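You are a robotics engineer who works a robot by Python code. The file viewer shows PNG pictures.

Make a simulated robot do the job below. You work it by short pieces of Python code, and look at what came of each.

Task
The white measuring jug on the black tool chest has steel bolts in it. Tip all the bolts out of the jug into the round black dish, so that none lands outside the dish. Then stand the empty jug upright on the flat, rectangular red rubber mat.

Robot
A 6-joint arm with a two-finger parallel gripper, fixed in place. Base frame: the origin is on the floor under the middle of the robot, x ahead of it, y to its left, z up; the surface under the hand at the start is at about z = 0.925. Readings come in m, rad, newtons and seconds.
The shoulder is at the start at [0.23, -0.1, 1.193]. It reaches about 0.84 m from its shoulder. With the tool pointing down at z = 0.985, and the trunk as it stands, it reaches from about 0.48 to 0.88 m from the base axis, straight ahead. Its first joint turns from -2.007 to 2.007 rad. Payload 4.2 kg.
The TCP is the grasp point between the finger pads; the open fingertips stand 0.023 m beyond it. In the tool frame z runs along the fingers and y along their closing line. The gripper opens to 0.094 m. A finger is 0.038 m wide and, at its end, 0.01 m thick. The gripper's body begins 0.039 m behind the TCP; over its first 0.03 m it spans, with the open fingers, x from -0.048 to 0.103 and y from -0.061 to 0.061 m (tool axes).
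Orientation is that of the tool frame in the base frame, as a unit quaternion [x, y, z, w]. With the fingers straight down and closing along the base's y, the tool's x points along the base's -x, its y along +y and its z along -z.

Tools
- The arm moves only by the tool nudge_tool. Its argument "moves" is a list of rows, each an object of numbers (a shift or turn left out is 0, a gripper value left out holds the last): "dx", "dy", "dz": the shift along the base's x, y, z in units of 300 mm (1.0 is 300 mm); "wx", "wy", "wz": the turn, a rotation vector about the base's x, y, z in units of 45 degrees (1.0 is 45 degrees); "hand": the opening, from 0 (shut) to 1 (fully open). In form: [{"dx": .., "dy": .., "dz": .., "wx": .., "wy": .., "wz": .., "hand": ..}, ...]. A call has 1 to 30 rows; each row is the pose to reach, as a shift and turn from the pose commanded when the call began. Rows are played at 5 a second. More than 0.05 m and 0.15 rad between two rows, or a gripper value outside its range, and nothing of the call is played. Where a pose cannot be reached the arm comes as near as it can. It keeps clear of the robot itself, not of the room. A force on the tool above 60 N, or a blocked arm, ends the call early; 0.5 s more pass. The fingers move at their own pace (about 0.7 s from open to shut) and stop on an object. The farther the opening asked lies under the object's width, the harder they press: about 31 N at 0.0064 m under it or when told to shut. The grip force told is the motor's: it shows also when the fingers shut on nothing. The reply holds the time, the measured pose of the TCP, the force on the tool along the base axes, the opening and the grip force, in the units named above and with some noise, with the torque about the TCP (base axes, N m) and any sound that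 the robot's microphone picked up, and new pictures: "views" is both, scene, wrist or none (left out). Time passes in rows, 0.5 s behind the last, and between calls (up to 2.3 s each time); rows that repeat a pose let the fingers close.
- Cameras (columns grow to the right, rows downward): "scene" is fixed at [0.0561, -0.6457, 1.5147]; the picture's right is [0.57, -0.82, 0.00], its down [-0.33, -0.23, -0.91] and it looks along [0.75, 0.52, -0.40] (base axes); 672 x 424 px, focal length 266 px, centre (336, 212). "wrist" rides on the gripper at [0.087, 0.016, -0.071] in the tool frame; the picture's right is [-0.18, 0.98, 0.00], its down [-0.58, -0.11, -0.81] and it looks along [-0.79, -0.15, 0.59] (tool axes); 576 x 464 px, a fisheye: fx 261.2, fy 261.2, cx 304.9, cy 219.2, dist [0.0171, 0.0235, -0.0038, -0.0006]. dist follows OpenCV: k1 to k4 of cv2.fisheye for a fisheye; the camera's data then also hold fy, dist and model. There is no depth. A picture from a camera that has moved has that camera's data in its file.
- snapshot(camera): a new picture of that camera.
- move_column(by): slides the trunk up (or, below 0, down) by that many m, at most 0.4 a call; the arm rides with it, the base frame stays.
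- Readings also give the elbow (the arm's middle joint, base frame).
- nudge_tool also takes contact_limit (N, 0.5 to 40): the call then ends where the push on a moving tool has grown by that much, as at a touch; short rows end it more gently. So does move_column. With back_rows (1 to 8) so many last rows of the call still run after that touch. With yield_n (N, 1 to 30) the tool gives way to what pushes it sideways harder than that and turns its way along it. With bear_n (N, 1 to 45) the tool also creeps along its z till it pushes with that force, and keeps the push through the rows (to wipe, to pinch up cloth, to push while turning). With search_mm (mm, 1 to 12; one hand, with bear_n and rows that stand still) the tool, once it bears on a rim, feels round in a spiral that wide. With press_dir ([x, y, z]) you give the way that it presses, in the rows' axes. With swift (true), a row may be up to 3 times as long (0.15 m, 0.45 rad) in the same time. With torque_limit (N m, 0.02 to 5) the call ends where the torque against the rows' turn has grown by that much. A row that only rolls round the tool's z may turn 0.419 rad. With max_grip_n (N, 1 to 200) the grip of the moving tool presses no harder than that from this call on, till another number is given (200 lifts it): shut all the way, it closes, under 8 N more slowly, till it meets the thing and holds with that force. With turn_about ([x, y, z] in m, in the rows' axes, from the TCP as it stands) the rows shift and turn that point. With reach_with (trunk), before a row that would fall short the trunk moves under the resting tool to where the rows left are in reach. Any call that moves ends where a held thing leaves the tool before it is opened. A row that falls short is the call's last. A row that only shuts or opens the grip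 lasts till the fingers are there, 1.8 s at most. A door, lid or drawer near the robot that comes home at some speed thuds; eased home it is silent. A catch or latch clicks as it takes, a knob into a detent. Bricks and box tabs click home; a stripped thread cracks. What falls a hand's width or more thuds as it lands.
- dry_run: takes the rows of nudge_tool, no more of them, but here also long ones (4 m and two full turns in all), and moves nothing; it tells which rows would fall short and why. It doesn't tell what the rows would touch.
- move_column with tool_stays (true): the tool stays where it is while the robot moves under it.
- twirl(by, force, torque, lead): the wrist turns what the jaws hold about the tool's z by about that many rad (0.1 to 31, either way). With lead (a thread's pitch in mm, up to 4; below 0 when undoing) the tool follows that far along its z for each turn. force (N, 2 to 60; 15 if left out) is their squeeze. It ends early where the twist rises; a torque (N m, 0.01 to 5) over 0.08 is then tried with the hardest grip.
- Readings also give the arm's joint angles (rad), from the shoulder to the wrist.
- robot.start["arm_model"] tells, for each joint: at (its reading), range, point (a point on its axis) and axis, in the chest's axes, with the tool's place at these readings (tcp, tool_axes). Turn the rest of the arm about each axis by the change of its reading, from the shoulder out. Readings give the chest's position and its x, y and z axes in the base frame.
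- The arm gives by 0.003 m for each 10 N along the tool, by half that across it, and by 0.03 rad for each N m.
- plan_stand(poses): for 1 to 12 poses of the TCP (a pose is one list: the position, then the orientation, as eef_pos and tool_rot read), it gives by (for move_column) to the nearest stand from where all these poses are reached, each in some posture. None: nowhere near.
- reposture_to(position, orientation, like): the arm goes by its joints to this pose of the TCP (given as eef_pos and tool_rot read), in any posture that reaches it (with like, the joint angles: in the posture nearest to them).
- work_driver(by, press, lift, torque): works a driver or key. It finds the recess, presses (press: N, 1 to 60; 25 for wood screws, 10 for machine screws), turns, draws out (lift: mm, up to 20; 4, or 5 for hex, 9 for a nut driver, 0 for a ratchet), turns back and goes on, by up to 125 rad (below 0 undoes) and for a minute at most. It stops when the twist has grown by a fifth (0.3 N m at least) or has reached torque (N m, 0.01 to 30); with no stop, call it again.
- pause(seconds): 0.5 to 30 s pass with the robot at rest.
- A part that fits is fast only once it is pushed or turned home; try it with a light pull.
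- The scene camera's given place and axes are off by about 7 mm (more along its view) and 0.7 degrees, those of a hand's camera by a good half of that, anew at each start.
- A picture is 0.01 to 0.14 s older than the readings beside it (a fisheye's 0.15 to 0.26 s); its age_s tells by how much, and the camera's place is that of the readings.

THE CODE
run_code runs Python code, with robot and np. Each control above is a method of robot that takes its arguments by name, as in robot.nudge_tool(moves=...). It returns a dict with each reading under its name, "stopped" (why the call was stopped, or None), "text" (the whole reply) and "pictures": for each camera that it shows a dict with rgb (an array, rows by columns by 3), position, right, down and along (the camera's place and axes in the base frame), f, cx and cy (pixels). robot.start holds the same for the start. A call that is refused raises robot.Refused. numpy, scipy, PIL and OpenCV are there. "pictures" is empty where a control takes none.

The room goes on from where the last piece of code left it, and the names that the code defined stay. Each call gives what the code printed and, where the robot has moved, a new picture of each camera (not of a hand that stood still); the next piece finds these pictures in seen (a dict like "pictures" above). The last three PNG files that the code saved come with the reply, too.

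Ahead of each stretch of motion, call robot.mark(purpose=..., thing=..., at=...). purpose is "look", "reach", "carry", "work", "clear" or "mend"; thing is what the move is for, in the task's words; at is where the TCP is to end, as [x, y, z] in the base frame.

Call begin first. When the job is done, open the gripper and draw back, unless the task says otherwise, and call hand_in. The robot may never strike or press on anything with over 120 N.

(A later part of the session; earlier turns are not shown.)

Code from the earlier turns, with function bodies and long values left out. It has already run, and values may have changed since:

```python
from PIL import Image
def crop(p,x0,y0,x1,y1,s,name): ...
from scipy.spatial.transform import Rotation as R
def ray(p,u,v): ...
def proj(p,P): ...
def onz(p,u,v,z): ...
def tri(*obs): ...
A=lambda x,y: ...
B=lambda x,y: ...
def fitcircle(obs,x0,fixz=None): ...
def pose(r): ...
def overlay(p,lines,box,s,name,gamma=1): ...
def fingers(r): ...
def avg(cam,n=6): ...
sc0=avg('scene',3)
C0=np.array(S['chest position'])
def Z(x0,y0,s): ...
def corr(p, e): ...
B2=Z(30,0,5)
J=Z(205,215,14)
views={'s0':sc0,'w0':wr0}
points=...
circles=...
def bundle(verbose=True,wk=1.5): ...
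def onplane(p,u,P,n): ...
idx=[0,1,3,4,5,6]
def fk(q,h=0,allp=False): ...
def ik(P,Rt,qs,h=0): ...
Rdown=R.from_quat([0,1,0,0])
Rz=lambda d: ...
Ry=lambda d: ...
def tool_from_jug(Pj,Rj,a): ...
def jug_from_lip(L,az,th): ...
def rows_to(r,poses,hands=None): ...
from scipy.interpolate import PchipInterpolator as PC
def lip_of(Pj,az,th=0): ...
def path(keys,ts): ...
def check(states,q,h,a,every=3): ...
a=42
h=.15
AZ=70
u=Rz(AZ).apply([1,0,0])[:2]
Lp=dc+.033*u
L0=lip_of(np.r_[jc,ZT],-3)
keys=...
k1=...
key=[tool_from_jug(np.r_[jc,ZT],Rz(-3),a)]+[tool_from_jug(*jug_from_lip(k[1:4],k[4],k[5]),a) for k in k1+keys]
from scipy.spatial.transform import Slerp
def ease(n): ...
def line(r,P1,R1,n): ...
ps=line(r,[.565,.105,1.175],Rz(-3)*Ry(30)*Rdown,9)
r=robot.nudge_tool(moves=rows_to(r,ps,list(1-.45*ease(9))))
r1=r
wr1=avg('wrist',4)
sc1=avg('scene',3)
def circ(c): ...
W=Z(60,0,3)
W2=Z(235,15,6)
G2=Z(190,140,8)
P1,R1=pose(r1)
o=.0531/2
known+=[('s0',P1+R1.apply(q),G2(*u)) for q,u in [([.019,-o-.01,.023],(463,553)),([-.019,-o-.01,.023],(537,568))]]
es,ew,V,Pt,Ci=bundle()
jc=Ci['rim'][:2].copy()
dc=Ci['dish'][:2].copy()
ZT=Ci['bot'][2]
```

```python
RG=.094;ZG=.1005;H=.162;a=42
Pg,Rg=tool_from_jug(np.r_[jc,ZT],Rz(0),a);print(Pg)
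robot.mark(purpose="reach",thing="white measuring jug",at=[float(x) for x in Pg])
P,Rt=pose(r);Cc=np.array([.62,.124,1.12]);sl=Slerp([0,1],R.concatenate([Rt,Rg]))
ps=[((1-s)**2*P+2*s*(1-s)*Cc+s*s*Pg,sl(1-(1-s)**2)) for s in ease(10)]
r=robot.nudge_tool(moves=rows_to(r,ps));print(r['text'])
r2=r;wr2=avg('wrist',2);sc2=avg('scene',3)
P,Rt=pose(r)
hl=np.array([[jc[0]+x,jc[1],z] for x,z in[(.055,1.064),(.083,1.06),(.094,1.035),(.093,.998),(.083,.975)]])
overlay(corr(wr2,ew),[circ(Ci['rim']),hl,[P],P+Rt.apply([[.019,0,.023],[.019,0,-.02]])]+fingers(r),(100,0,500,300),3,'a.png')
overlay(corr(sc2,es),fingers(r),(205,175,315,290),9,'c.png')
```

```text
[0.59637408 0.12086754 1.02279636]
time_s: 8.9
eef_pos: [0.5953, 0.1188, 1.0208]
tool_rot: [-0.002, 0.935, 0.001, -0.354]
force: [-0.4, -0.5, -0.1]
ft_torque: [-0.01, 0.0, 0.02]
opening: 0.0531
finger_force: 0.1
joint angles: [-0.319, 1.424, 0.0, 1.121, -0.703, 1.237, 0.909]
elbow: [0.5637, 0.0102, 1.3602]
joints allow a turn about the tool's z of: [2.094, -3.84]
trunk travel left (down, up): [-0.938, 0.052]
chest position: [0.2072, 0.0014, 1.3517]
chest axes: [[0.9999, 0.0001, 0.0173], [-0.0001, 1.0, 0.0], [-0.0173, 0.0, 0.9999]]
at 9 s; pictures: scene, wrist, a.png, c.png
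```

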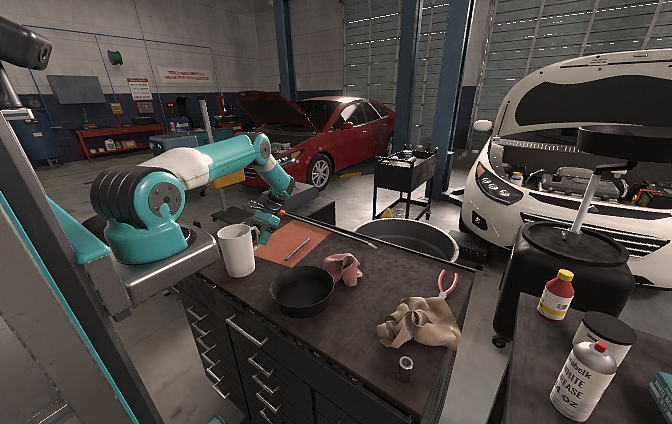

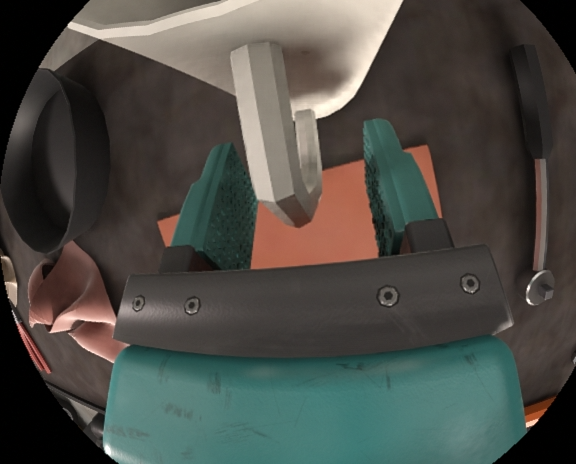

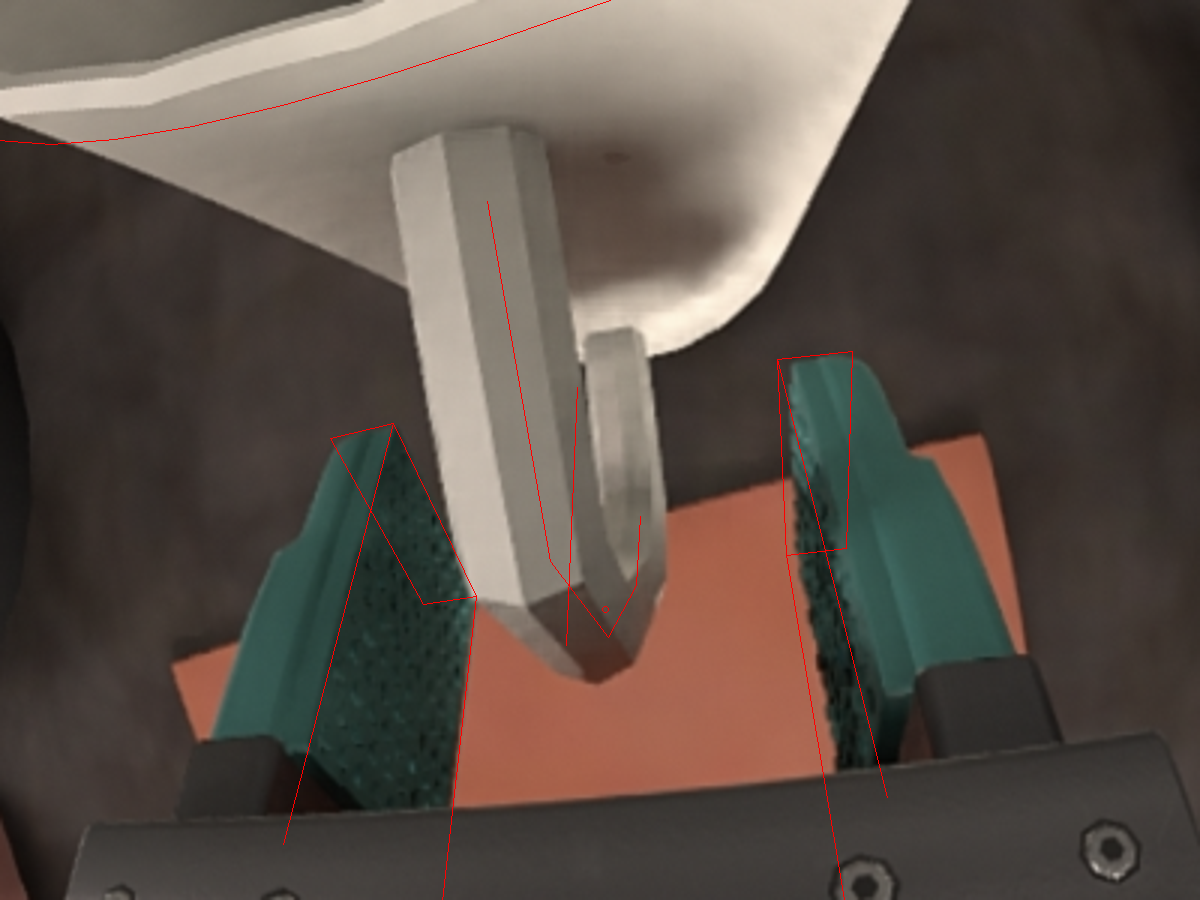

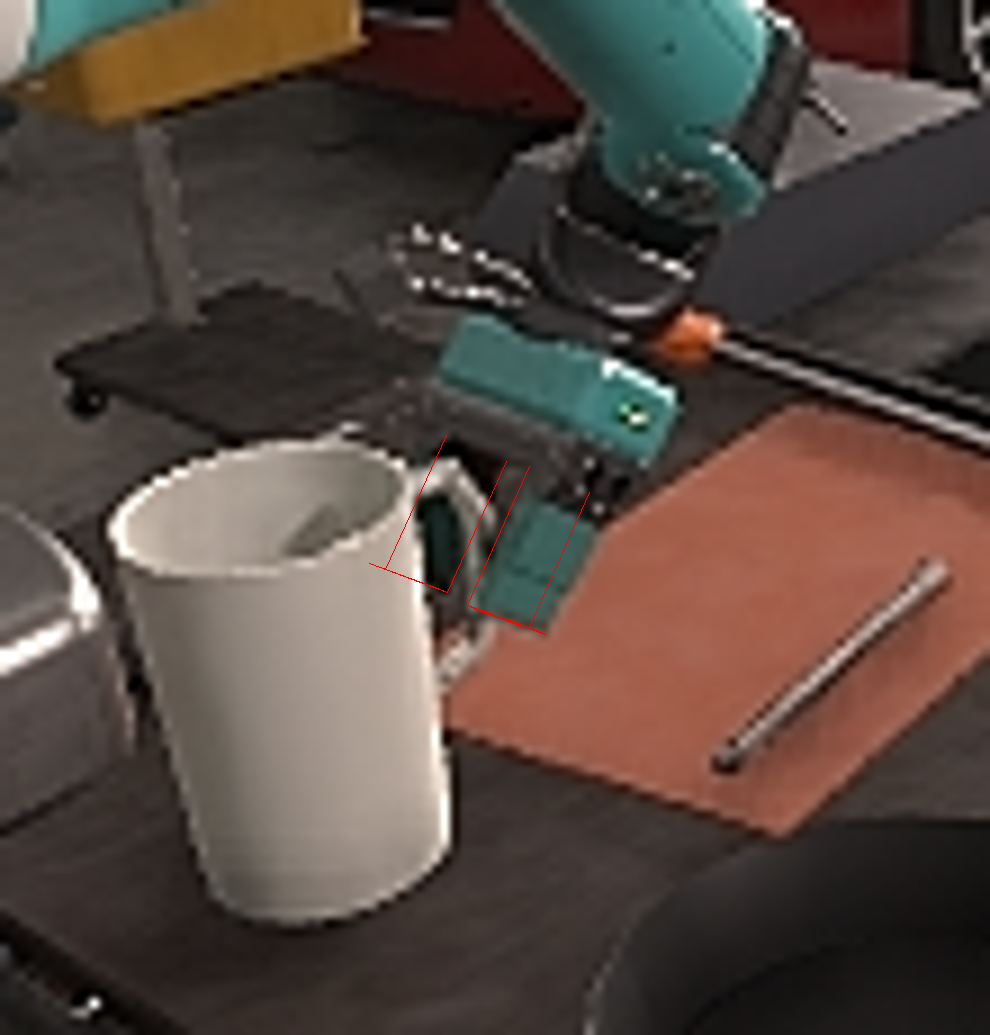

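```python
r=robot.nudge_tool(moves=[{'hand':0}],views='wrist');print(r['text'])
rg=r;wg=r['pictures']['wrist']
assert .005<r['opening']<.02
Pg,Rg=pose(rg)
robot.mark(purpose="carry",thing="white measuring jug",at=[0.58,-0.01,1.14])
r=robot.nudge_tool(moves=rows_to(r,line(r,Pg+[0,0,.035],Rg,5)));print(r['text'])
wl=avg('wrist',2)
Image.fromarray(np.hstack([wg['rgb'][:280,100:480],wl['rgb'][:280,100:480]]).astype(np.uint8)).resize((1520,560)).save('a.png')
```

```text
time_s: 9.7
eef_pos: [0.5956, 0.1187, 1.0211]
tool_rot: [0.0, 0.935, 0.0, -0.355]
force: [-1.2, 0.2, 0.4]
mean force: [-0.13, 0.29, -0.09]
ft_torque: [-0.04, -0.03, 0.0]
opening: 0.0116
finger_force: 30.6
joint angles: [-0.318, 1.426, 0.0, 1.117, -0.709, 1.241, 0.92]
elbow: [0.5639, 0.0117, 1.3575]
joints allow a turn about the tool's z of: [2.094, -3.84]
trunk travel left (down, up): [-0.938, 0.052]
chest position: [0.2072, 0.0014, 1.3517]
chest axes: [[0.9999, 0.0001, 0.0173], [-0.0001, 1.0, 0.0], [-0.0173, 0.0, 0.9999]]
time_s: 11.3
eef_pos: [0.5964, 0.1185, 1.0563]
tool_rot: [0.0, 0.935, 0.0, -0.355]
force: [-0.8, -0.1, -2.1]
ft_torque: [-0.02, -0.14, 0.01]
opening: 0.0116
finger_force: 30.5
joint angles: [-0.314, 1.34, 0.0, 1.182, -0.742, 1.257, 0.951]
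elbow: [0.5626, 0.008, 1.3843]
joints allow a turn about the tool's z of: [2.094, -3.84]
trunk travel left (down, up): [-0.938, 0.052]
chest position: [0.2073, 0.0015, 1.3517]
chest axes: [[0.9999, 0.0001, 0.0172], [-0.0001, 1.0, 0.0], [-0.0172, 0.0, 0.9999]]
at 11 s; pictures: scene, wrist, a.png
```

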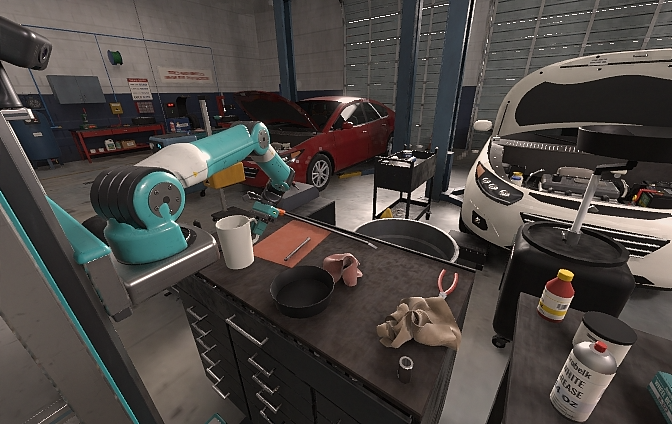

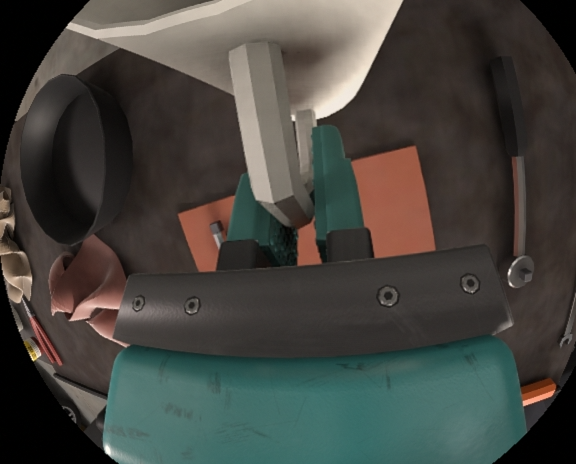

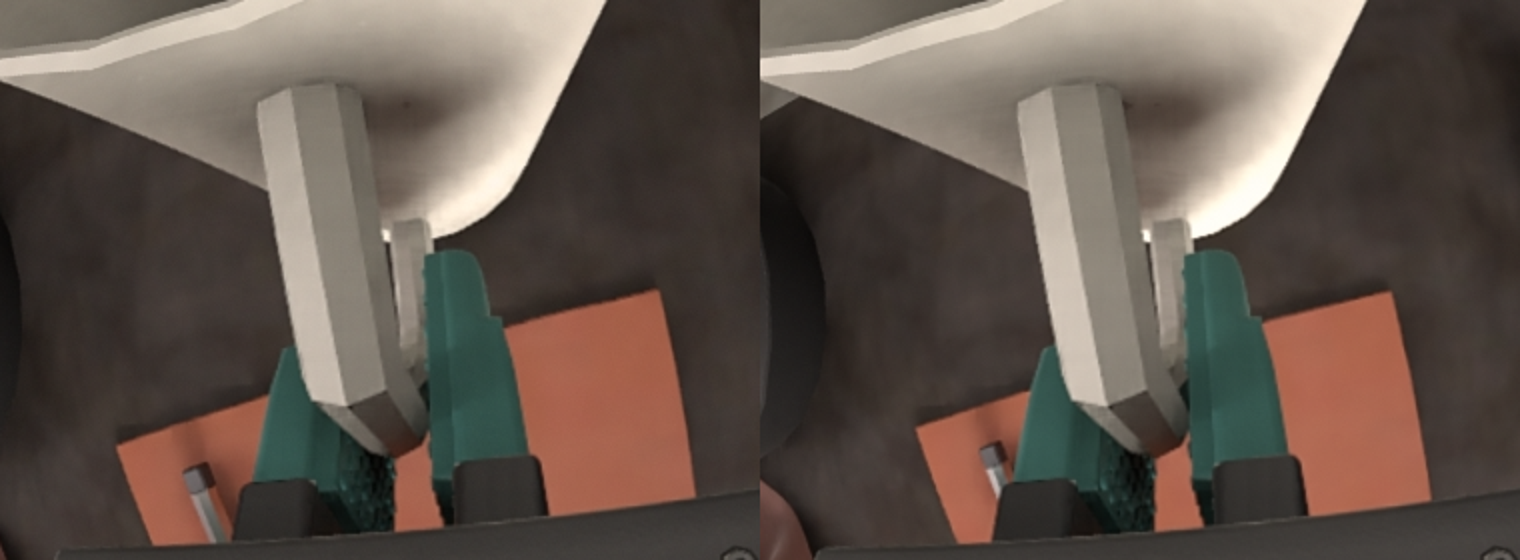

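```python
RG=.095;ZG=Pg[2]-ZT;a=41.6
AZ=70;u=Rz(AZ).apply([1,0,0])[:2];Lp=dc+.036*u
P,Rt=pose(r);Pj=P-[RG,0,ZG];L0=lip_of(Pj,0)
keys=[(0,*L0,0,0),(.38,*lip_of([.515,.06,ZT+.052],40,16),40,16),(.78,*(Lp+.02*u+[-.012,.004]),1.058,AZ-3,52),(1,*Lp,1.012,AZ,76)]
st=path(keys,ease(24))
q=check(st,np.array(r['joint angles'])[idx],h,a,2)
ps=[tool_from_jug(*jug_from_lip(s[:3],s[3],s[4]),a) for s in st]
def steps(r,ps):
    pp=[pose(r)]+ps
    return max(np.linalg.norm(b[0]-c[0]) for b,c in zip(pp,pp[1:])),max((b[1]*c[1].inv()).magnitude() for b,c in zip(pp,pp[1:]))
print(steps(r,ps));print(robot.dry_run(moves=rows_to(r,ps))['text'])
keys2=[(76,*Lp,1.012,AZ,76),(90,*Lp,.988,AZ,90),(102,*Lp,.975,AZ,102),(112,*Lp,.969,AZ,112),(128,*Lp,.974,AZ,128)]
check(path(keys2,np.linspace(76,128,14)),q,h,a,1)
```

```text
0 [0.447 0.117 1.119 0.625 0.097] [0.596 0.118 1.057] [-0.34  1.24  1.35 -0.61  1.18  0.82] 0.0 dq 0.17 jug-table 0.035 jug-rim 0.14 cam-rim 0.257 1.151
2 [0.445 0.104 1.119 5.243 0.956] [0.595 0.118 1.059] [-0.37  1.22  1.37 -0.51  1.2   0.7 ] 0.0 dq 0.08 jug-table 0.035 jug-rim 0.132 cam-rim 0.256 1.153
4 [ 0.443  0.081  1.119 13.361  3.069] [0.591 0.117 1.064] [-0.43  1.17  1.43 -0.33  1.19  0.46] 0.0 dq 0.13 jug-table 0.035 jug-rim 0.119 cam-rim 0.255 1.157
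6 [ 0.442  0.052  1.118 23.604  6.875] [0.584 0.114 1.073] [-0.5   1.1   1.53 -0.11  1.12  0.17] 0.0 dq 0.14 jug-table 0.036 jug-rim 0.103 cam-rim 0.252 1.164
8 [ 0.441  0.017  1.116 34.477 12.45 ] [0.572 0.107 1.087] [-0.56  0.99  1.68  0.04  0.97 -0.07] 0.0 dq 0.11 jug-table 0.037 jug-rim 0.087 cam-rim 0.248 1.174
10 [ 0.446 -0.02   1.112 44.849 19.735] [0.56  0.094 1.103] [-0.58  0.87  1.87  0.1   0.77 -0.26] 0.0 dq 0.11 jug-table 0.039 jug-rim 0.073 cam-rim 0.242 1.184
12 [ 0.477 -0.06   1.097 55.203 30.209] [0.569 0.072 1.117] [-0.52  0.77  2.02  0.1   0.53 -0.48] 0.0 dq 0.12 jug-table 0.037 jug-rim 0.059 cam-rim 0.224 1.187
14 [ 0.513 -0.095  1.076 63.32  42.214] [0.582 0.041 1.129] [-0.37  0.68  2.15 -0.01  0.3  -0.73] 0.0 dq 0.13 jug-table 0.037 jug-rim 0.047 cam-rim 0.206 1.183
16 [ 0.529 -0.116  1.055 67.305 53.447] [0.583 0.012 1.138] [-0.19  0.64  2.26 -0.17  0.13 -0.96] 0.0 dq 0.11 jug-table 0.041 jug-rim 0.039 cam-rim 0.191 1.167
18 [ 0.532 -0.128  1.037 69.054 63.318] [ 0.576 -0.013  1.142] [ 0.01  0.64  2.34 -0.35  0.02 -1.18] 0.0 dq 0.11 jug-table 0.047 jug-rim 0.031 cam-rim 0.178 1.149
20 [ 0.533 -0.135  1.022 69.845 71.06 ] [ 0.571 -0.033  1.142] [ 0.17  0.67  2.38 -0.51 -0.01 -1.37] 0.0 dq 0.09 jug-table 0.052 jug-rim 0.025 cam-rim 0.165 1.131
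22 [ 0.534 -0.137  1.013 69.998 75.414] [ 0.567 -0.044  1.141] [ 0.26  0.71  2.39 -0.59 -0.01 -1.48] 0.0 dq 0.04 jug-table 0.055 jug-rim 0.022 cam-rim 0.157 1.12
23 [ 0.534 -0.137  1.012 70.    76.   ] [ 0.567 -0.046  1.141] [ 0.28  0.71  2.4  -0.6  -0.01 -1.49] 0.0 dq 0.01 jug-table 0.055 jug-rim 0.021 cam-rim 0.156 1.119
(np.float64(0.017537487273615156), 0.13145352859940637)
every row is in reach
0 [ 0.534 -0.137  1.012 70.    76.   ] [ 0.567 -0.046  1.141] [ 0.28  0.71  2.4  -0.6  -0.01 -1.49] 0.0 dq 0.0 jug-table 0.055 jug-rim 0.021 cam-rim 0.156 1.119
1 [ 0.534 -0.137  1.004 70.    80.   ] [ 0.564 -0.054  1.14 ] [ 0.35  0.75  2.4  -0.67 -0.01 -1.58] 0.0 dq 0.09 jug-table 0.059 jug-rim 0.018 cam-rim 0.146 1.108
2 [ 0.534 -0.137  0.997 70.    84.   ] [ 0.56  -0.063  1.139] [ 0.43  0.79  2.4  -0.74  0.02 -1.67] 0.0 dq 0.09 jug-table 0.063 jug-rim 0.016 cam-rim 0.136 1.098
3 [ 0.534 -0.137  0.991 70.    88.   ] [ 0.557 -0.073  1.137] [ 0.51  0.84  2.4  -0.8   0.05 -1.75] 0.0 dq 0.08 jug-table 0.068 jug-rim 0.014 cam-rim 0.126 1.088
4 [ 0.534 -0.137  0.985 70.    92.   ] [ 0.553 -0.083  1.137] [ 0.58  0.88  2.39 -0.85  0.09 -1.82] 0.0 dq 0.07 jug-table 0.063 jug-rim 0.013 cam-rim 0.116 1.079
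5 [ 0.534 -0.137  0.981 70.    96.   ] [ 0.55  -0.093  1.135] [ 0.65  0.93  2.37 -0.9   0.14 -1.88] 0.0 dq 0.07 jug-table 0.058 jug-rim 0.012 cam-rim 0.106 1.07
6 [  0.534  -0.137   0.977  70.    100.   ] [ 0.546 -0.103  1.134] [ 0.71  0.98  2.35 -0.95  0.2  -1.92] 0.0 dq 0.06 jug-table 0.054 jug-rim 0.013 cam-rim 0.097 1.061
7 [  0.534  -0.137   0.973  70.    104.   ] [ 0.542 -0.113  1.133] [ 0.77  1.02  2.32 -0.99  0.27 -1.96] 0.0 dq 0.06 jug-table 0.051 jug-rim 0.014 cam-rim 0.087 1.052
8 [  0.534  -0.137   0.97   70.    108.   ] [ 0.538 -0.124  1.132] [ 0.83  1.07  2.28 -1.04  0.33 -1.98] 0.0 dq 0.07 jug-table 0.048 jug-rim 0.015 cam-rim 0.077 1.044
9 [  0.534  -0.137   0.969  70.    112.   ] [ 0.535 -0.134  1.131] [ 0.88  1.12  2.24 -1.08  0.4  -1.99] 0.0 dq 0.07 jug-table 0.047 jug-rim 0.018 cam-rim 0.069 1.036
10 [  0.534  -0.137   0.969  70.    116.   ] [ 0.531 -0.145  1.131] [ 0.92  1.17  2.2  -1.13  0.47 -1.99] 0.0 dq 0.07 jug-table 0.047 jug-rim 0.023 cam-rim 0.061 1.03
11 [  0.534  -0.137   0.97   70.    120.   ] [ 0.527 -0.156  1.13 ] [ 0.97  1.21  2.16 -1.18  0.53 -1.97] 0.0 dq 0.07 jug-table 0.048 jug-rim 0.027 cam-rim 0.052 1.024
12 [  0.534  -0.137   0.971  70.    124.   ] [ 0.523 -0.166  1.13 ] [ 1.    1.26  2.11 -1.24  0.59 -1.94] 0.0 dq 0.06 jug-table 0.049 jug-rim 0.032 cam-rim 0.045 1.018
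13 [  0.534  -0.137   0.974  70.    128.   ] [ 0.519 -0.176  1.13 ] [ 1.04  1.31  2.05 -1.31  0.65 -1.91] 0.0 dq 0.07 jug-table 0.052 jug-rim 0.038 cam-rim 0.039 1.014
at 11 s; pictures: scene, wrist
```

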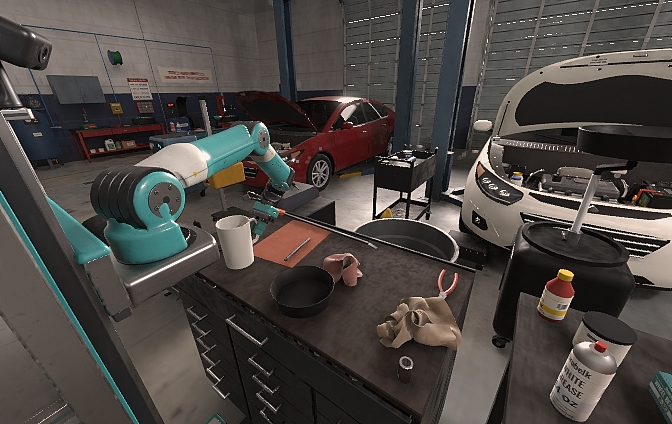

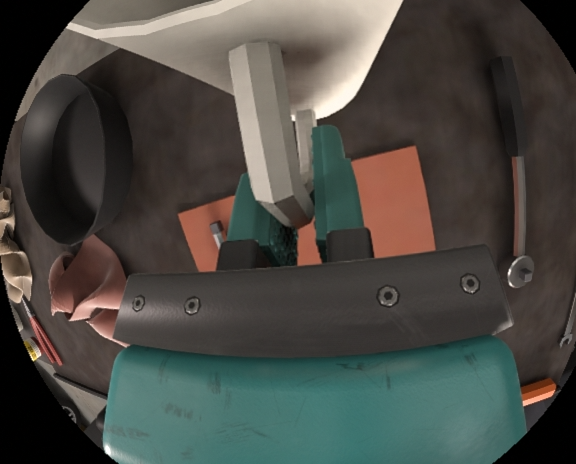

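```python
robot.mark(purpose="carry",thing="white measuring jug",at=[float(x) for x in ps[-1][0]])
r=robot.nudge_tool(moves=rows_to(r,ps));print(r['text'])
def jug_now(r):
    P,Rt=pose(r);Rj=Rt*(Ry(a)*Rdown).inv();return P-Rj.apply([RG,0,ZG]),Rj
def jug_lines(r):
    Pj,Rj=jug_now(r);return [Pj+Rj.apply(circ([0,0,H,.054])),Pj+Rj.apply(circ([0,0,0,.049]))]
def tell(r):
    Pj,Rj=jug_now(r);print('base',Pj.round(4),'lip',(Pj+Rj.apply([-.054,0,H])).round(4),'tilt',np.degrees(np.arccos(Rj.apply([0,0,1])[2])).round(1))
tell(r)
s=avg('scene',3)
overlay(corr(s,es),jug_lines(r)+[circ(Ci['dish'])],(220,190,380,330),7,'a.png',.75)
```

```text
time_s: 16.4
eef_pos: [0.5656, -0.0449, 1.1434]
tool_rot: [-0.549, 0.785, 0.165, 0.236]
force: [0.8, 0.8, -0.8]
ft_torque: [-0.02, -0.04, -0.05]
opening: 0.0116
finger_force: 31.4
joint angles: [0.243, 0.763, 0.0, 2.314, -0.576, 0.007, -1.436]
elbow: [0.49, -0.1622, 1.5735]
joints allow a turn about the tool's z of: [4.363, -1.396]
trunk travel left (down, up): [-0.938, 0.052]
chest position: [0.2073, 0.0013, 1.3517]
chest axes: [[0.9999, 0.0001, 0.0172], [-0.0001, 1.0, 0.0002], [-0.0172, -0.0002, 0.9999]]
base [0.59   0.0218 1.0261] lip [ 0.5315 -0.1383  1.0157] tilt 75.1
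at 16 s; pictures: scene, wrist, a.png
```

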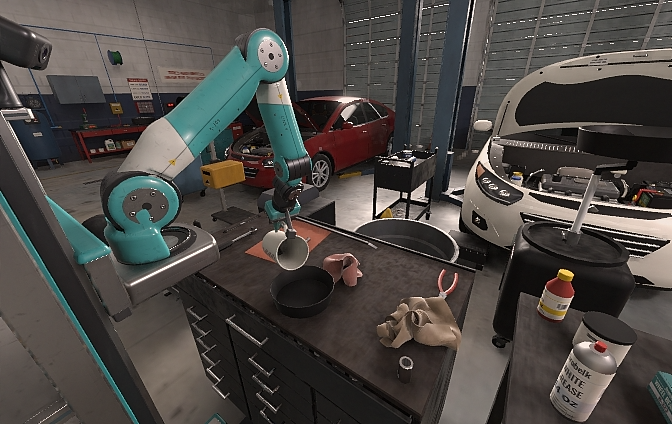

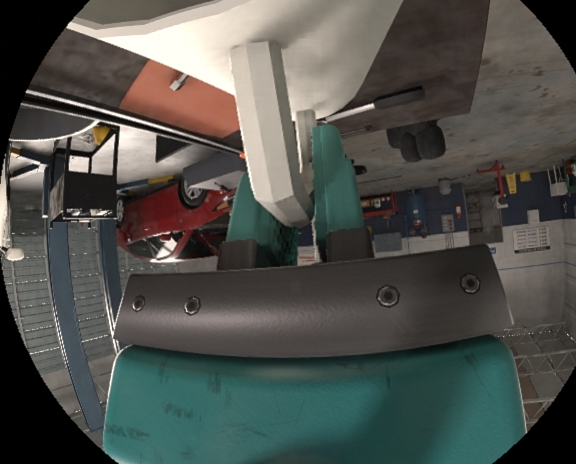

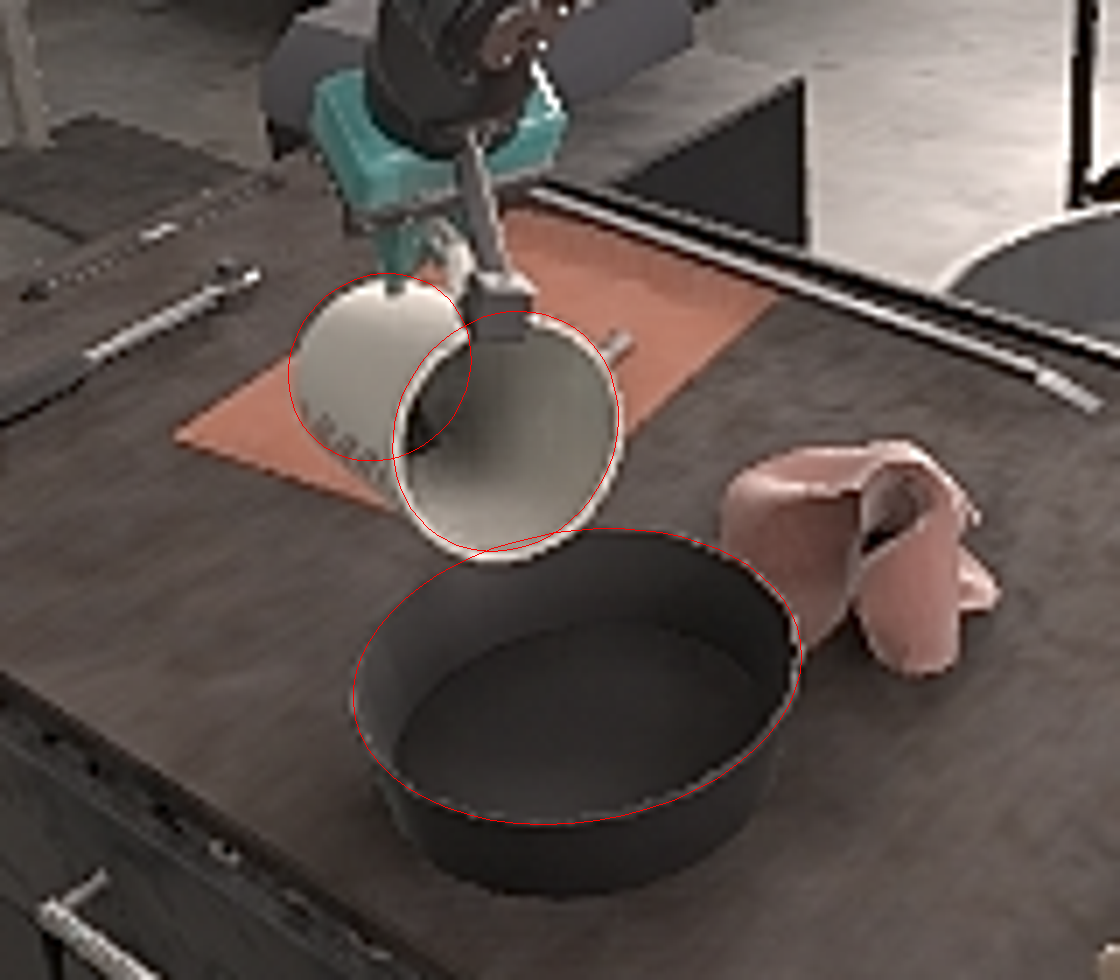

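```python
Pj,Rj=jug_now(r);Ln=Pj+Rj.apply([-.054,0,H])
keys2=[(75.1,*Ln,AZ,75.1),(90,*Lp,.991,AZ,90),(102,*Lp,.978,AZ,102),(112,*Lp,.972,AZ,112),(128,*Lp,.975,AZ,128),(136,*Lp,.982,AZ,136)]
th=PC([0,2,10,28,30],[75.1,78,98,119,120])(np.arange(1,31))
ps=[tool_from_jug(*jug_from_lip(s[:3],s[3],s[4]),a) for s in path(keys2,th)]
d=robot.dry_run(moves=rows_to(r,ps))['text'];print(d,steps(r,ps));assert 'every row' in d
robot.mark(purpose="work",thing="bolts out of the jug into the round black dish",at=[float(x) for x in ps[-1][0]])
r=robot.nudge_tool(moves=rows_to(r,ps));print(r['text']);tell(r)
s=avg('scene',3)
overlay(corr(s,es),[],(220,190,380,330),7,'a.png',.7)
```

```text
every row is in reach (np.float64(0.007409114167251584), 0.050212017554651246)
time_s: 23.2
eef_pos: [0.5277, -0.1542, 1.1317]
tool_rot: [-0.444, 0.633, 0.363, 0.52]
force: [0.0, -0.1, -0.6]
ft_torque: [-0.1, 0.05, 0.0]
opening: 0.0116
finger_force: 31.2
joint angles: [0.918, 1.258, 0.0, 2.072, -1.223, 0.503, -1.894]
elbow: [0.4393, -0.3718, 1.4171]
joints allow a turn about the tool's z of: [4.887, -1.047]
trunk travel left (down, up): [-0.938, 0.052]
chest position: [0.2072, 0.0014, 1.3517]
chest axes: [[0.9999, 0.0001, 0.0173], [-0.0001, 1.0, 0.0002], [-0.0173, -0.0002, 0.9999]]
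base [ 0.5734 -0.029   1.0996] lip [ 0.5351 -0.1349  0.9712] tilt 120.3
at 23 s; pictures: scene, wrist, a.png
```

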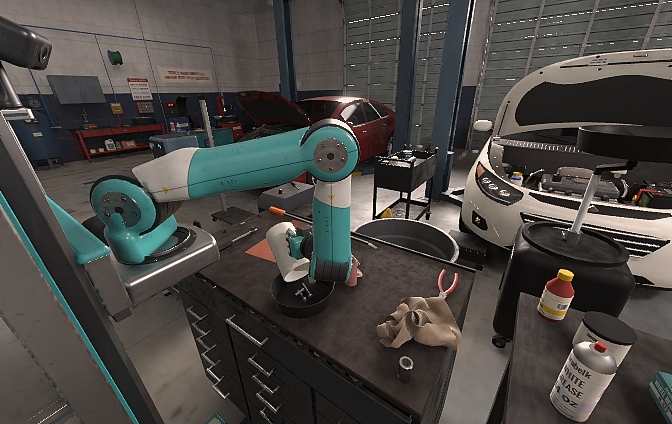

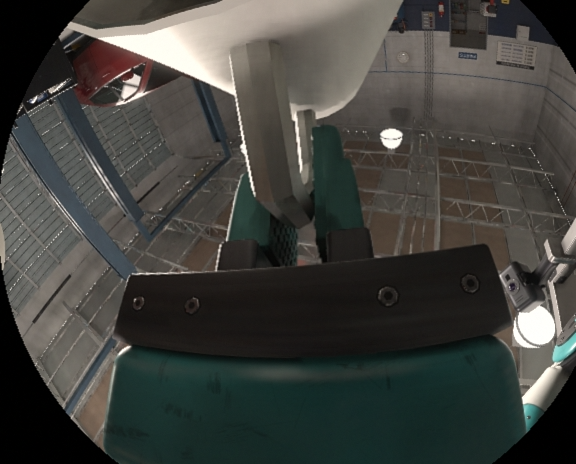

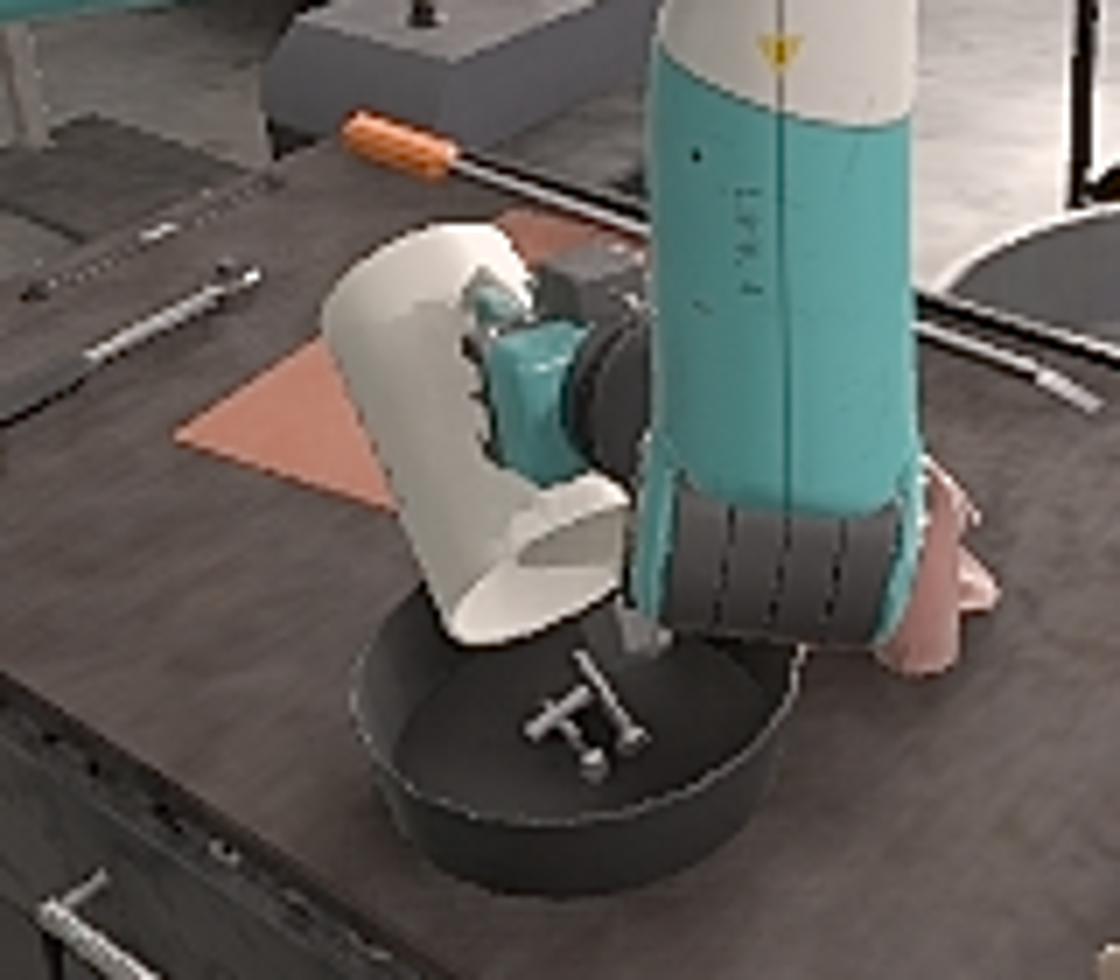

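```python
overlay(s,[],(285,275,325,310),24,'a.png',.7)
print('mat corner',onz(V['s0'],*Z(220,190,7)(173,437),.924),[onz(V['s0'],*A(*q),.924).round(3) for q in[(612,466),(847,256),(615,182)]])
Pj,Rj=jug_now(r);Ln=Pj+Rj.apply([-.054,0,H])
T=np.array([.695,.13]);AP=124
keys=[(0,*Ln,AZ,120.3),(.22,*(Lp+.01*u),1.025,AZ+3,90),(.66,*lip_of([.625,.065,1.0],102,38),102,38),(1,*lip_of([*T,.924+.016],AP),AP,0)]
tt=PC([0,1,4,23,27,28],[0,.012,.115,.885,.992,1])(np.arange(1,29))
st=path(keys,tt)
check(st,np.array(r['joint angles'])[idx],h,a,2)
ps=[tool_from_jug(*jug_from_lip(s_[:3],s_[3],s_[4]),a) for s_ in st]
print(steps(r,ps),robot.dry_run(moves=rows_to(r,ps+[(ps[-1][0]-[0,0,.025],ps[-1][1])]))['text'])
print('rag',[onz(V['w0'],*B2(*q),.95).round(3) for q in[(1070,475),(1170,580),(1215,690),(1190,780)]])
```

```text
mat corner [0.57923345 0.20551361 0.924     ] [array([ 0.611, -0.032,  0.924]), array([0.91 , 0.006, 0.924]), array([0.908, 0.25 , 0.924])]
0 [  0.535  -0.135   0.974  70.013 118.572] [ 0.53  -0.15   1.136] [ 0.94  1.18  2.18 -1.17  0.5  -1.97] 0.0 dq 0.11 jug-table 0.052 jug-rim 0.028 cam-rim 0.06 1.031
2 [  0.535  -0.134   0.991  70.462 109.493] [ 0.539 -0.124  1.153] [ 0.83  1.02  2.3  -1.07  0.37 -1.95] 0.0 dq 0.09 jug-table 0.069 jug-rim 0.035 cam-rim 0.095 1.063
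4 [ 0.536 -0.131  1.01  71.64  98.918] [ 0.548 -0.094  1.167] [ 0.67  0.86  2.38 -0.95  0.24 -1.85] 0.0 dq 0.08 jug-table 0.088 jug-rim 0.043 cam-rim 0.131 1.096
6 [ 0.537 -0.127  1.027 73.275 88.498] [ 0.557 -0.063  1.175] [ 0.48  0.72  2.41 -0.81  0.15 -1.69] 0.0 dq 0.1 jug-table 0.105 jug-rim 0.051 cam-rim 0.162 1.125
8 [ 0.548 -0.122  1.044 76.702 78.014] [ 0.57  -0.031  1.177] [ 0.26  0.62  2.37 -0.64  0.14 -1.5 ] 0.0 dq 0.11 jug-table 0.093 jug-rim 0.059 cam-rim 0.187 1.15
10 [ 0.572 -0.113  1.062 82.292 67.584] [0.587 0.001 1.175] [ 0.03  0.59  2.26 -0.46  0.22 -1.35] 0.0 dq 0.11 jug-table 0.082 jug-rim 0.069 cam-rim 0.198 1.172
12 [ 0.602 -0.103  1.077 89.13  57.318] [0.604 0.031 1.168] [-0.16  0.61  2.14 -0.29  0.33 -1.3 ] 0.0 dq 0.09 jug-table 0.072 jug-rim 0.081 cam-rim 0.212 1.189
14 [ 0.632 -0.089  1.089 96.131 47.292] [0.616 0.058 1.155] [-0.32  0.67  2.03 -0.11  0.42 -1.31] 0.0 dq 0.09 jug-table 0.06 jug-rim 0.091 cam-rim 0.222 1.198
16 [  0.655  -0.073   1.095 102.243  37.574] [0.622 0.08  1.135] [-0.47  0.75  1.94  0.08  0.47 -1.35] 0.0 dq 0.09 jug-table 0.047 jug-rim 0.097 cam-rim 0.23 1.196
18 [  0.674  -0.05    1.097 107.49   28.393] [0.625 0.104 1.113] [-0.6   0.85  1.85  0.25  0.5  -1.39] 0.0 dq 0.09 jug-table 0.035 jug-rim 0.106 cam-rim 0.236 1.184
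20 [  0.69   -0.018   1.1   112.313  20.022] [0.628 0.132 1.091] [-0.73  0.96  1.73  0.42  0.54 -1.44] 0.0 dq 0.08 jug-table 0.027 jug-rim 0.125 cam-rim 0.248 1.172
22 [  0.703   0.017   1.101 116.6    12.635] [0.632 0.159 1.072] [-0.83  1.08  1.6   0.57  0.58 -1.5 ] 0.0 dq 0.08 jug-table 0.022 jug-rim 0.148 cam-rim 0.264 1.159
24 [  0.716   0.054   1.102 120.682   5.647] [0.637 0.186 1.054] [-0.91  1.2   1.43  0.74  0.62 -1.6 ] 0.0 dq 0.09 jug-table 0.019 jug-rim 0.175 cam-rim 0.283 1.145
26 [  0.724   0.08    1.102 123.486   0.872] [0.641 0.205 1.041] [-0.96  1.31  1.28  0.86  0.65 -1.7 ] 0.0 dq 0.06 jug-table 0.018 jug-rim 0.195 cam-rim 0.298 1.135
27 [  0.725   0.085   1.102 124.      0.   ] [0.642 0.209 1.039] [-0.97  1.33  1.25  0.89  0.65 -1.72] 0.0 dq 0.03 jug-table 0.018 jug-rim 0.198 cam-rim 0.301 1.133
(np.float64(0.018781799195438553), 0.10813574352114598) every row is in reach
rag [array([ 0.629, -0.146,  0.95 ]), array([ 0.686, -0.122,  0.95 ]), array([ 0.746, -0.118,  0.95 ]), array([ 0.795, -0.144,  0.95 ])]
at 23 s; pictures: scene, wrist, a.png
```

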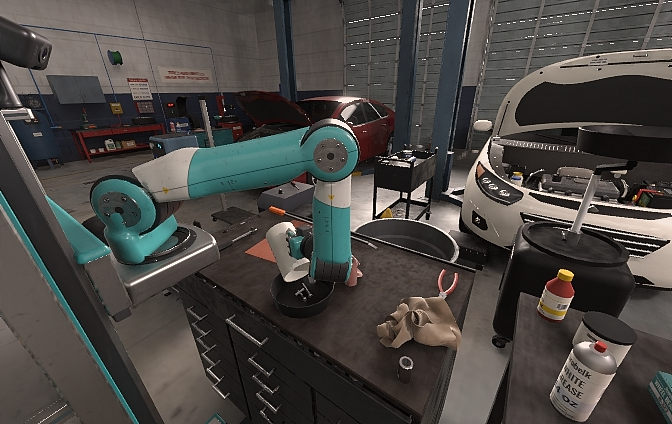

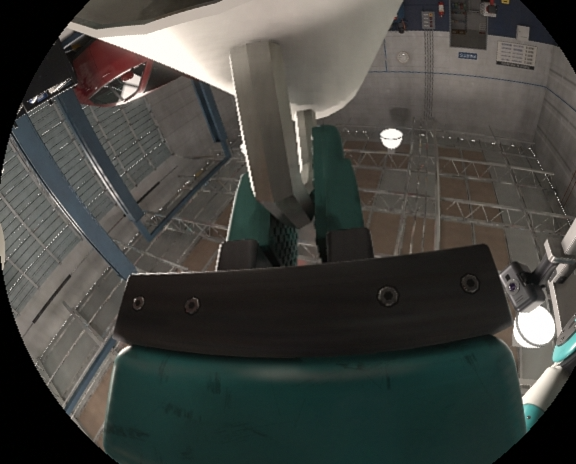

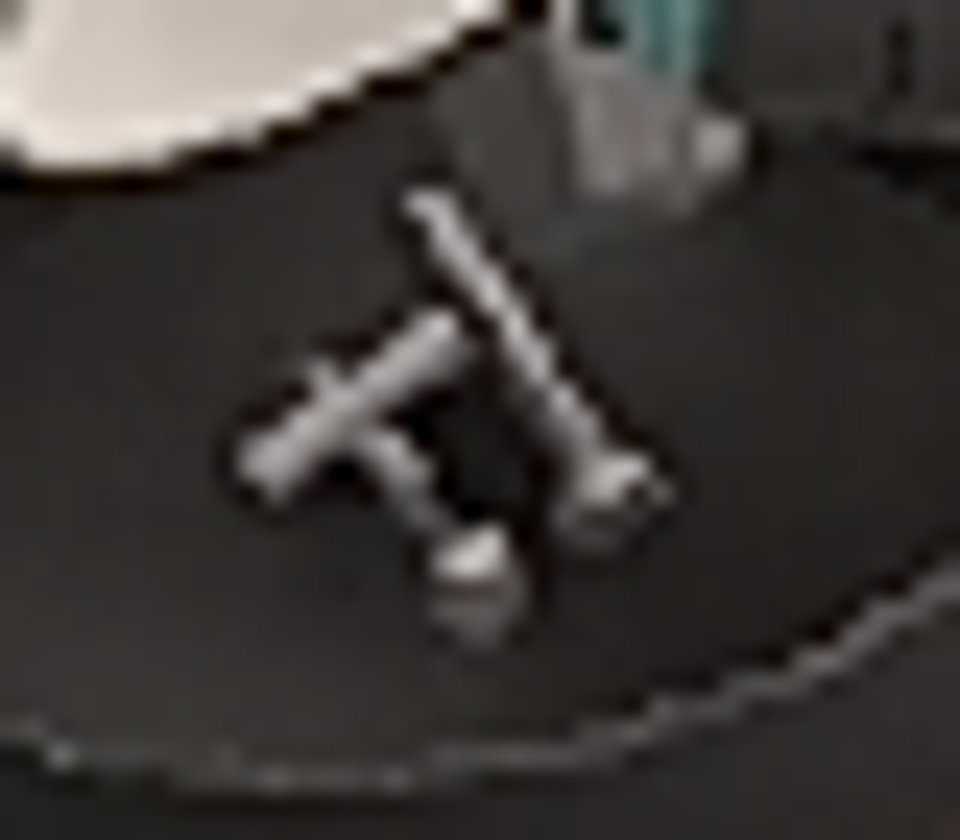

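```python
keys=[(0,*Ln,AZ,120.3),(.22,*(Lp+.01*u),1.03,AZ+3,90),(.66,*lip_of([.625,.07,1.015],102,38),102,38),(1,*lip_of([*T,.924+.016],AP),AP,0)]
ps=[tool_from_jug(*jug_from_lip(s_[:3],s_[3],s_[4]),a) for s_ in path(keys,tt)]
Pe,Re=ps[-1]
robot.mark(purpose="carry",thing="empty jug onto the red rubber mat",at=[float(x) for x in Pe-[0,0,.016]])
r=robot.nudge_tool(moves=rows_to(r,ps));print(r['text']);tell(r)
assert r['stopped'] is None and np.linalg.norm(pose(r)[0]-Pe)<.008
P,Rt=pose(r)
sl=Slerp([0,1],R.concatenate([Rt,Re]));zend=Pg[2]-.004
ps=[(np.r_[P[:2],P[2]+(zend-P[2])*f],sl(min(1,f*2.5))) for f in(.18,.36,.5,.6,.68,.76,.84,.92,1)]
r=robot.nudge_tool(moves=rows_to(r,ps),contact_limit=3);print(r['text']);tell(r)
s=avg('scene',3)
overlay(corr(s,es),jug_lines(r),(210,160,370,320),6,'a.png',.8)
```

```text
time_s: 29.4
eef_pos: [0.6415, 0.2069, 1.0392]
tool_rot: [0.825, -0.442, 0.313, 0.164]
force: [-1.1, 1.0, -1.7]
ft_torque: [0.08, 0.06, -0.01]
opening: 0.0116
finger_force: 31.3
joint angles: [-0.939, 1.393, 0.0, 1.148, 0.89, 0.663, -1.773]
elbow: [0.4378, 0.1832, 1.3694]
joints allow a turn about the tool's z of: [4.712, -1.222]
trunk travel left (down, up): [-0.938, 0.052]
chest position: [0.2062, 0.003, 1.3516]
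chest axes: [[0.9999, 0.0001, 0.0173], [-0.0001, 1.0, -0.0001], [-0.0173, 0.0001, 0.9999]]
base [0.6946 0.1286 0.94  ] lip [0.7242 0.0826 1.1018] tilt 0.4
time_s: 31.2
eef_pos: [0.6427, 0.205, 1.0232]
tool_rot: [0.825, -0.44, 0.315, 0.167]
force: [0.3, -0.2, -1.2]
ft_torque: [0.14, 0.05, -0.01]
opening: 0.0116
finger_force: 31.1
joint angles: [-0.941, 1.436, 0.0, 1.108, 0.897, 0.667, -1.782]
elbow: [0.437, 0.1878, 1.3526]
joints allow a turn about the tool's z of: [4.712, -1.222]
trunk travel left (down, up): [-0.938, 0.052]
chest position: [0.2062, 0.003, 1.3516]
chest axes: [[0.9999, 0.0001, 0.0173], [-0.0001, 1.0, -0.0001], [-0.0173, 0.0001, 0.9999]]
stopped in row 6: the force on the tool changed by as much as was asked; the commanded pose now lies on the row's line, as far along as the tool got
base [0.6959 0.126  0.9246] lip [0.7256 0.0814 1.0868] tilt 0.2
at 31 s; pictures: scene, wrist, a.png
```

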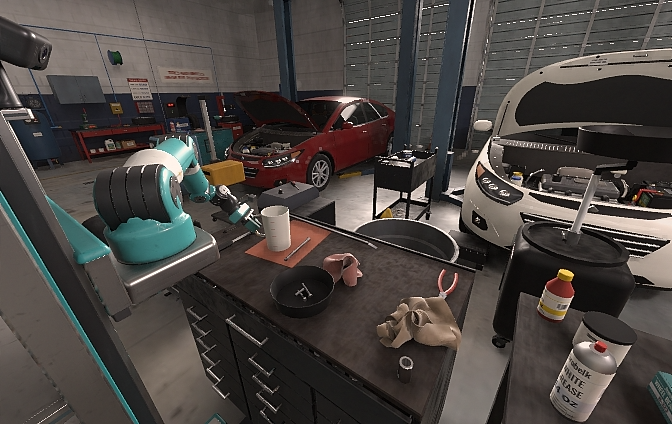

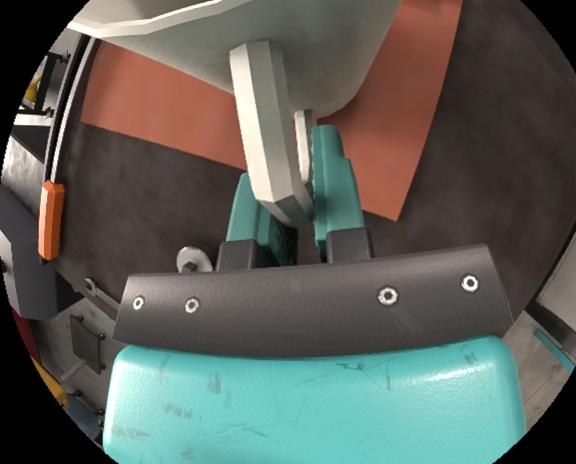

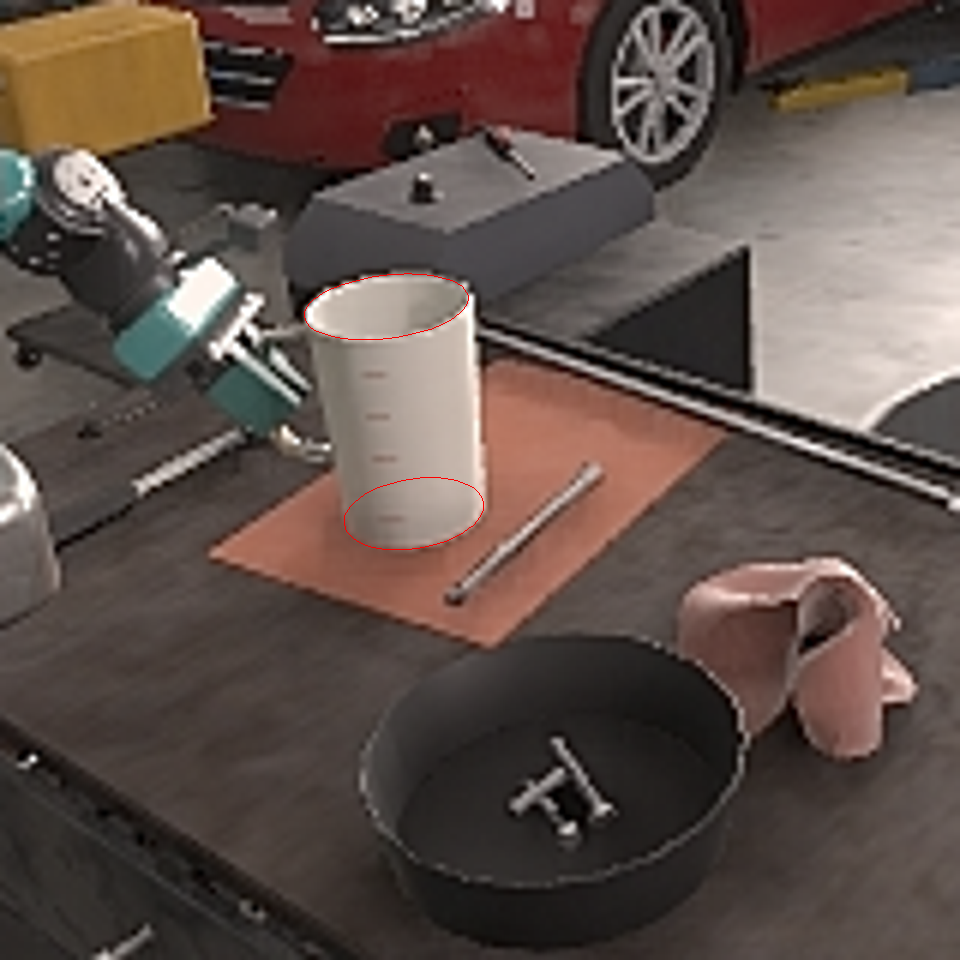

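```python
P,Rt=pose(r);hd=Rz(AP).apply([1,0,0])
Pe=P-.02*hd+[0,0,.2];Re=Rz(AP)*Ry(25)*Rdown;Cc=P+.025*hd+[0,0,.1]
sl=Slerp([0,1],R.concatenate([Rt,Re]))
ps=[((1-s)**2*P+2*s*(1-s)*Cc+s*s*Pe,sl(s*s)) for s in ease(10)]
d=robot.dry_run(moves=rows_to(r,ps))['text'];print(d);assert 'every row' in d
robot.mark(purpose="clear",thing="empty jug",at=[float(x) for x in Pe])
r=robot.nudge_tool(moves=[{'hand':.6}]);print(r['opening'],r['force'])
assert r['opening']>.04
r=robot.nudge_tool(moves=rows_to(r,ps,list(.6+.4*ease(10))));print(r['text'])
s=avg('scene',3);w=avg('wrist',3)
overlay(w,[],(150,0,520,260),3.5,'a.png',.6)
Image.fromarray(np.vstack([sc0['rgb'][190:390,180:490],s['rgb'][190:390,180:490]]).astype(np.uint8)).resize((1085,1400),Image.BICUBIC).save('b.png')
```

```text
every row is in reach
0.0558 [0.1, -0.5, 0.2]
time_s: 35.4
eef_pos: [0.654, 0.1878, 1.2218]
tool_rot: [0.859, -0.462, 0.194, 0.102]
force: [0.5, -0.2, -0.7]
ft_torque: [0.03, 0.01, -0.02]
opening: 0.0939
finger_force: 0.1
joint angles: [-0.796, 0.874, 0.0, 1.438, 0.644, 0.827, -1.847]
elbow: [0.4339, 0.1115, 1.5376]
joints allow a turn about the tool's z of: [4.712, -1.047]
trunk travel left (down, up): [-0.938, 0.052]
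chest position: [0.2062, 0.0031, 1.3516]
chest axes: [[0.9999, 0.0001, 0.0173], [-0.0001, 1.0, -0.0001], [-0.0173, 0.0001, 0.9999]]
at 35 s; pictures: scene, wrist, a.png, b.png
```

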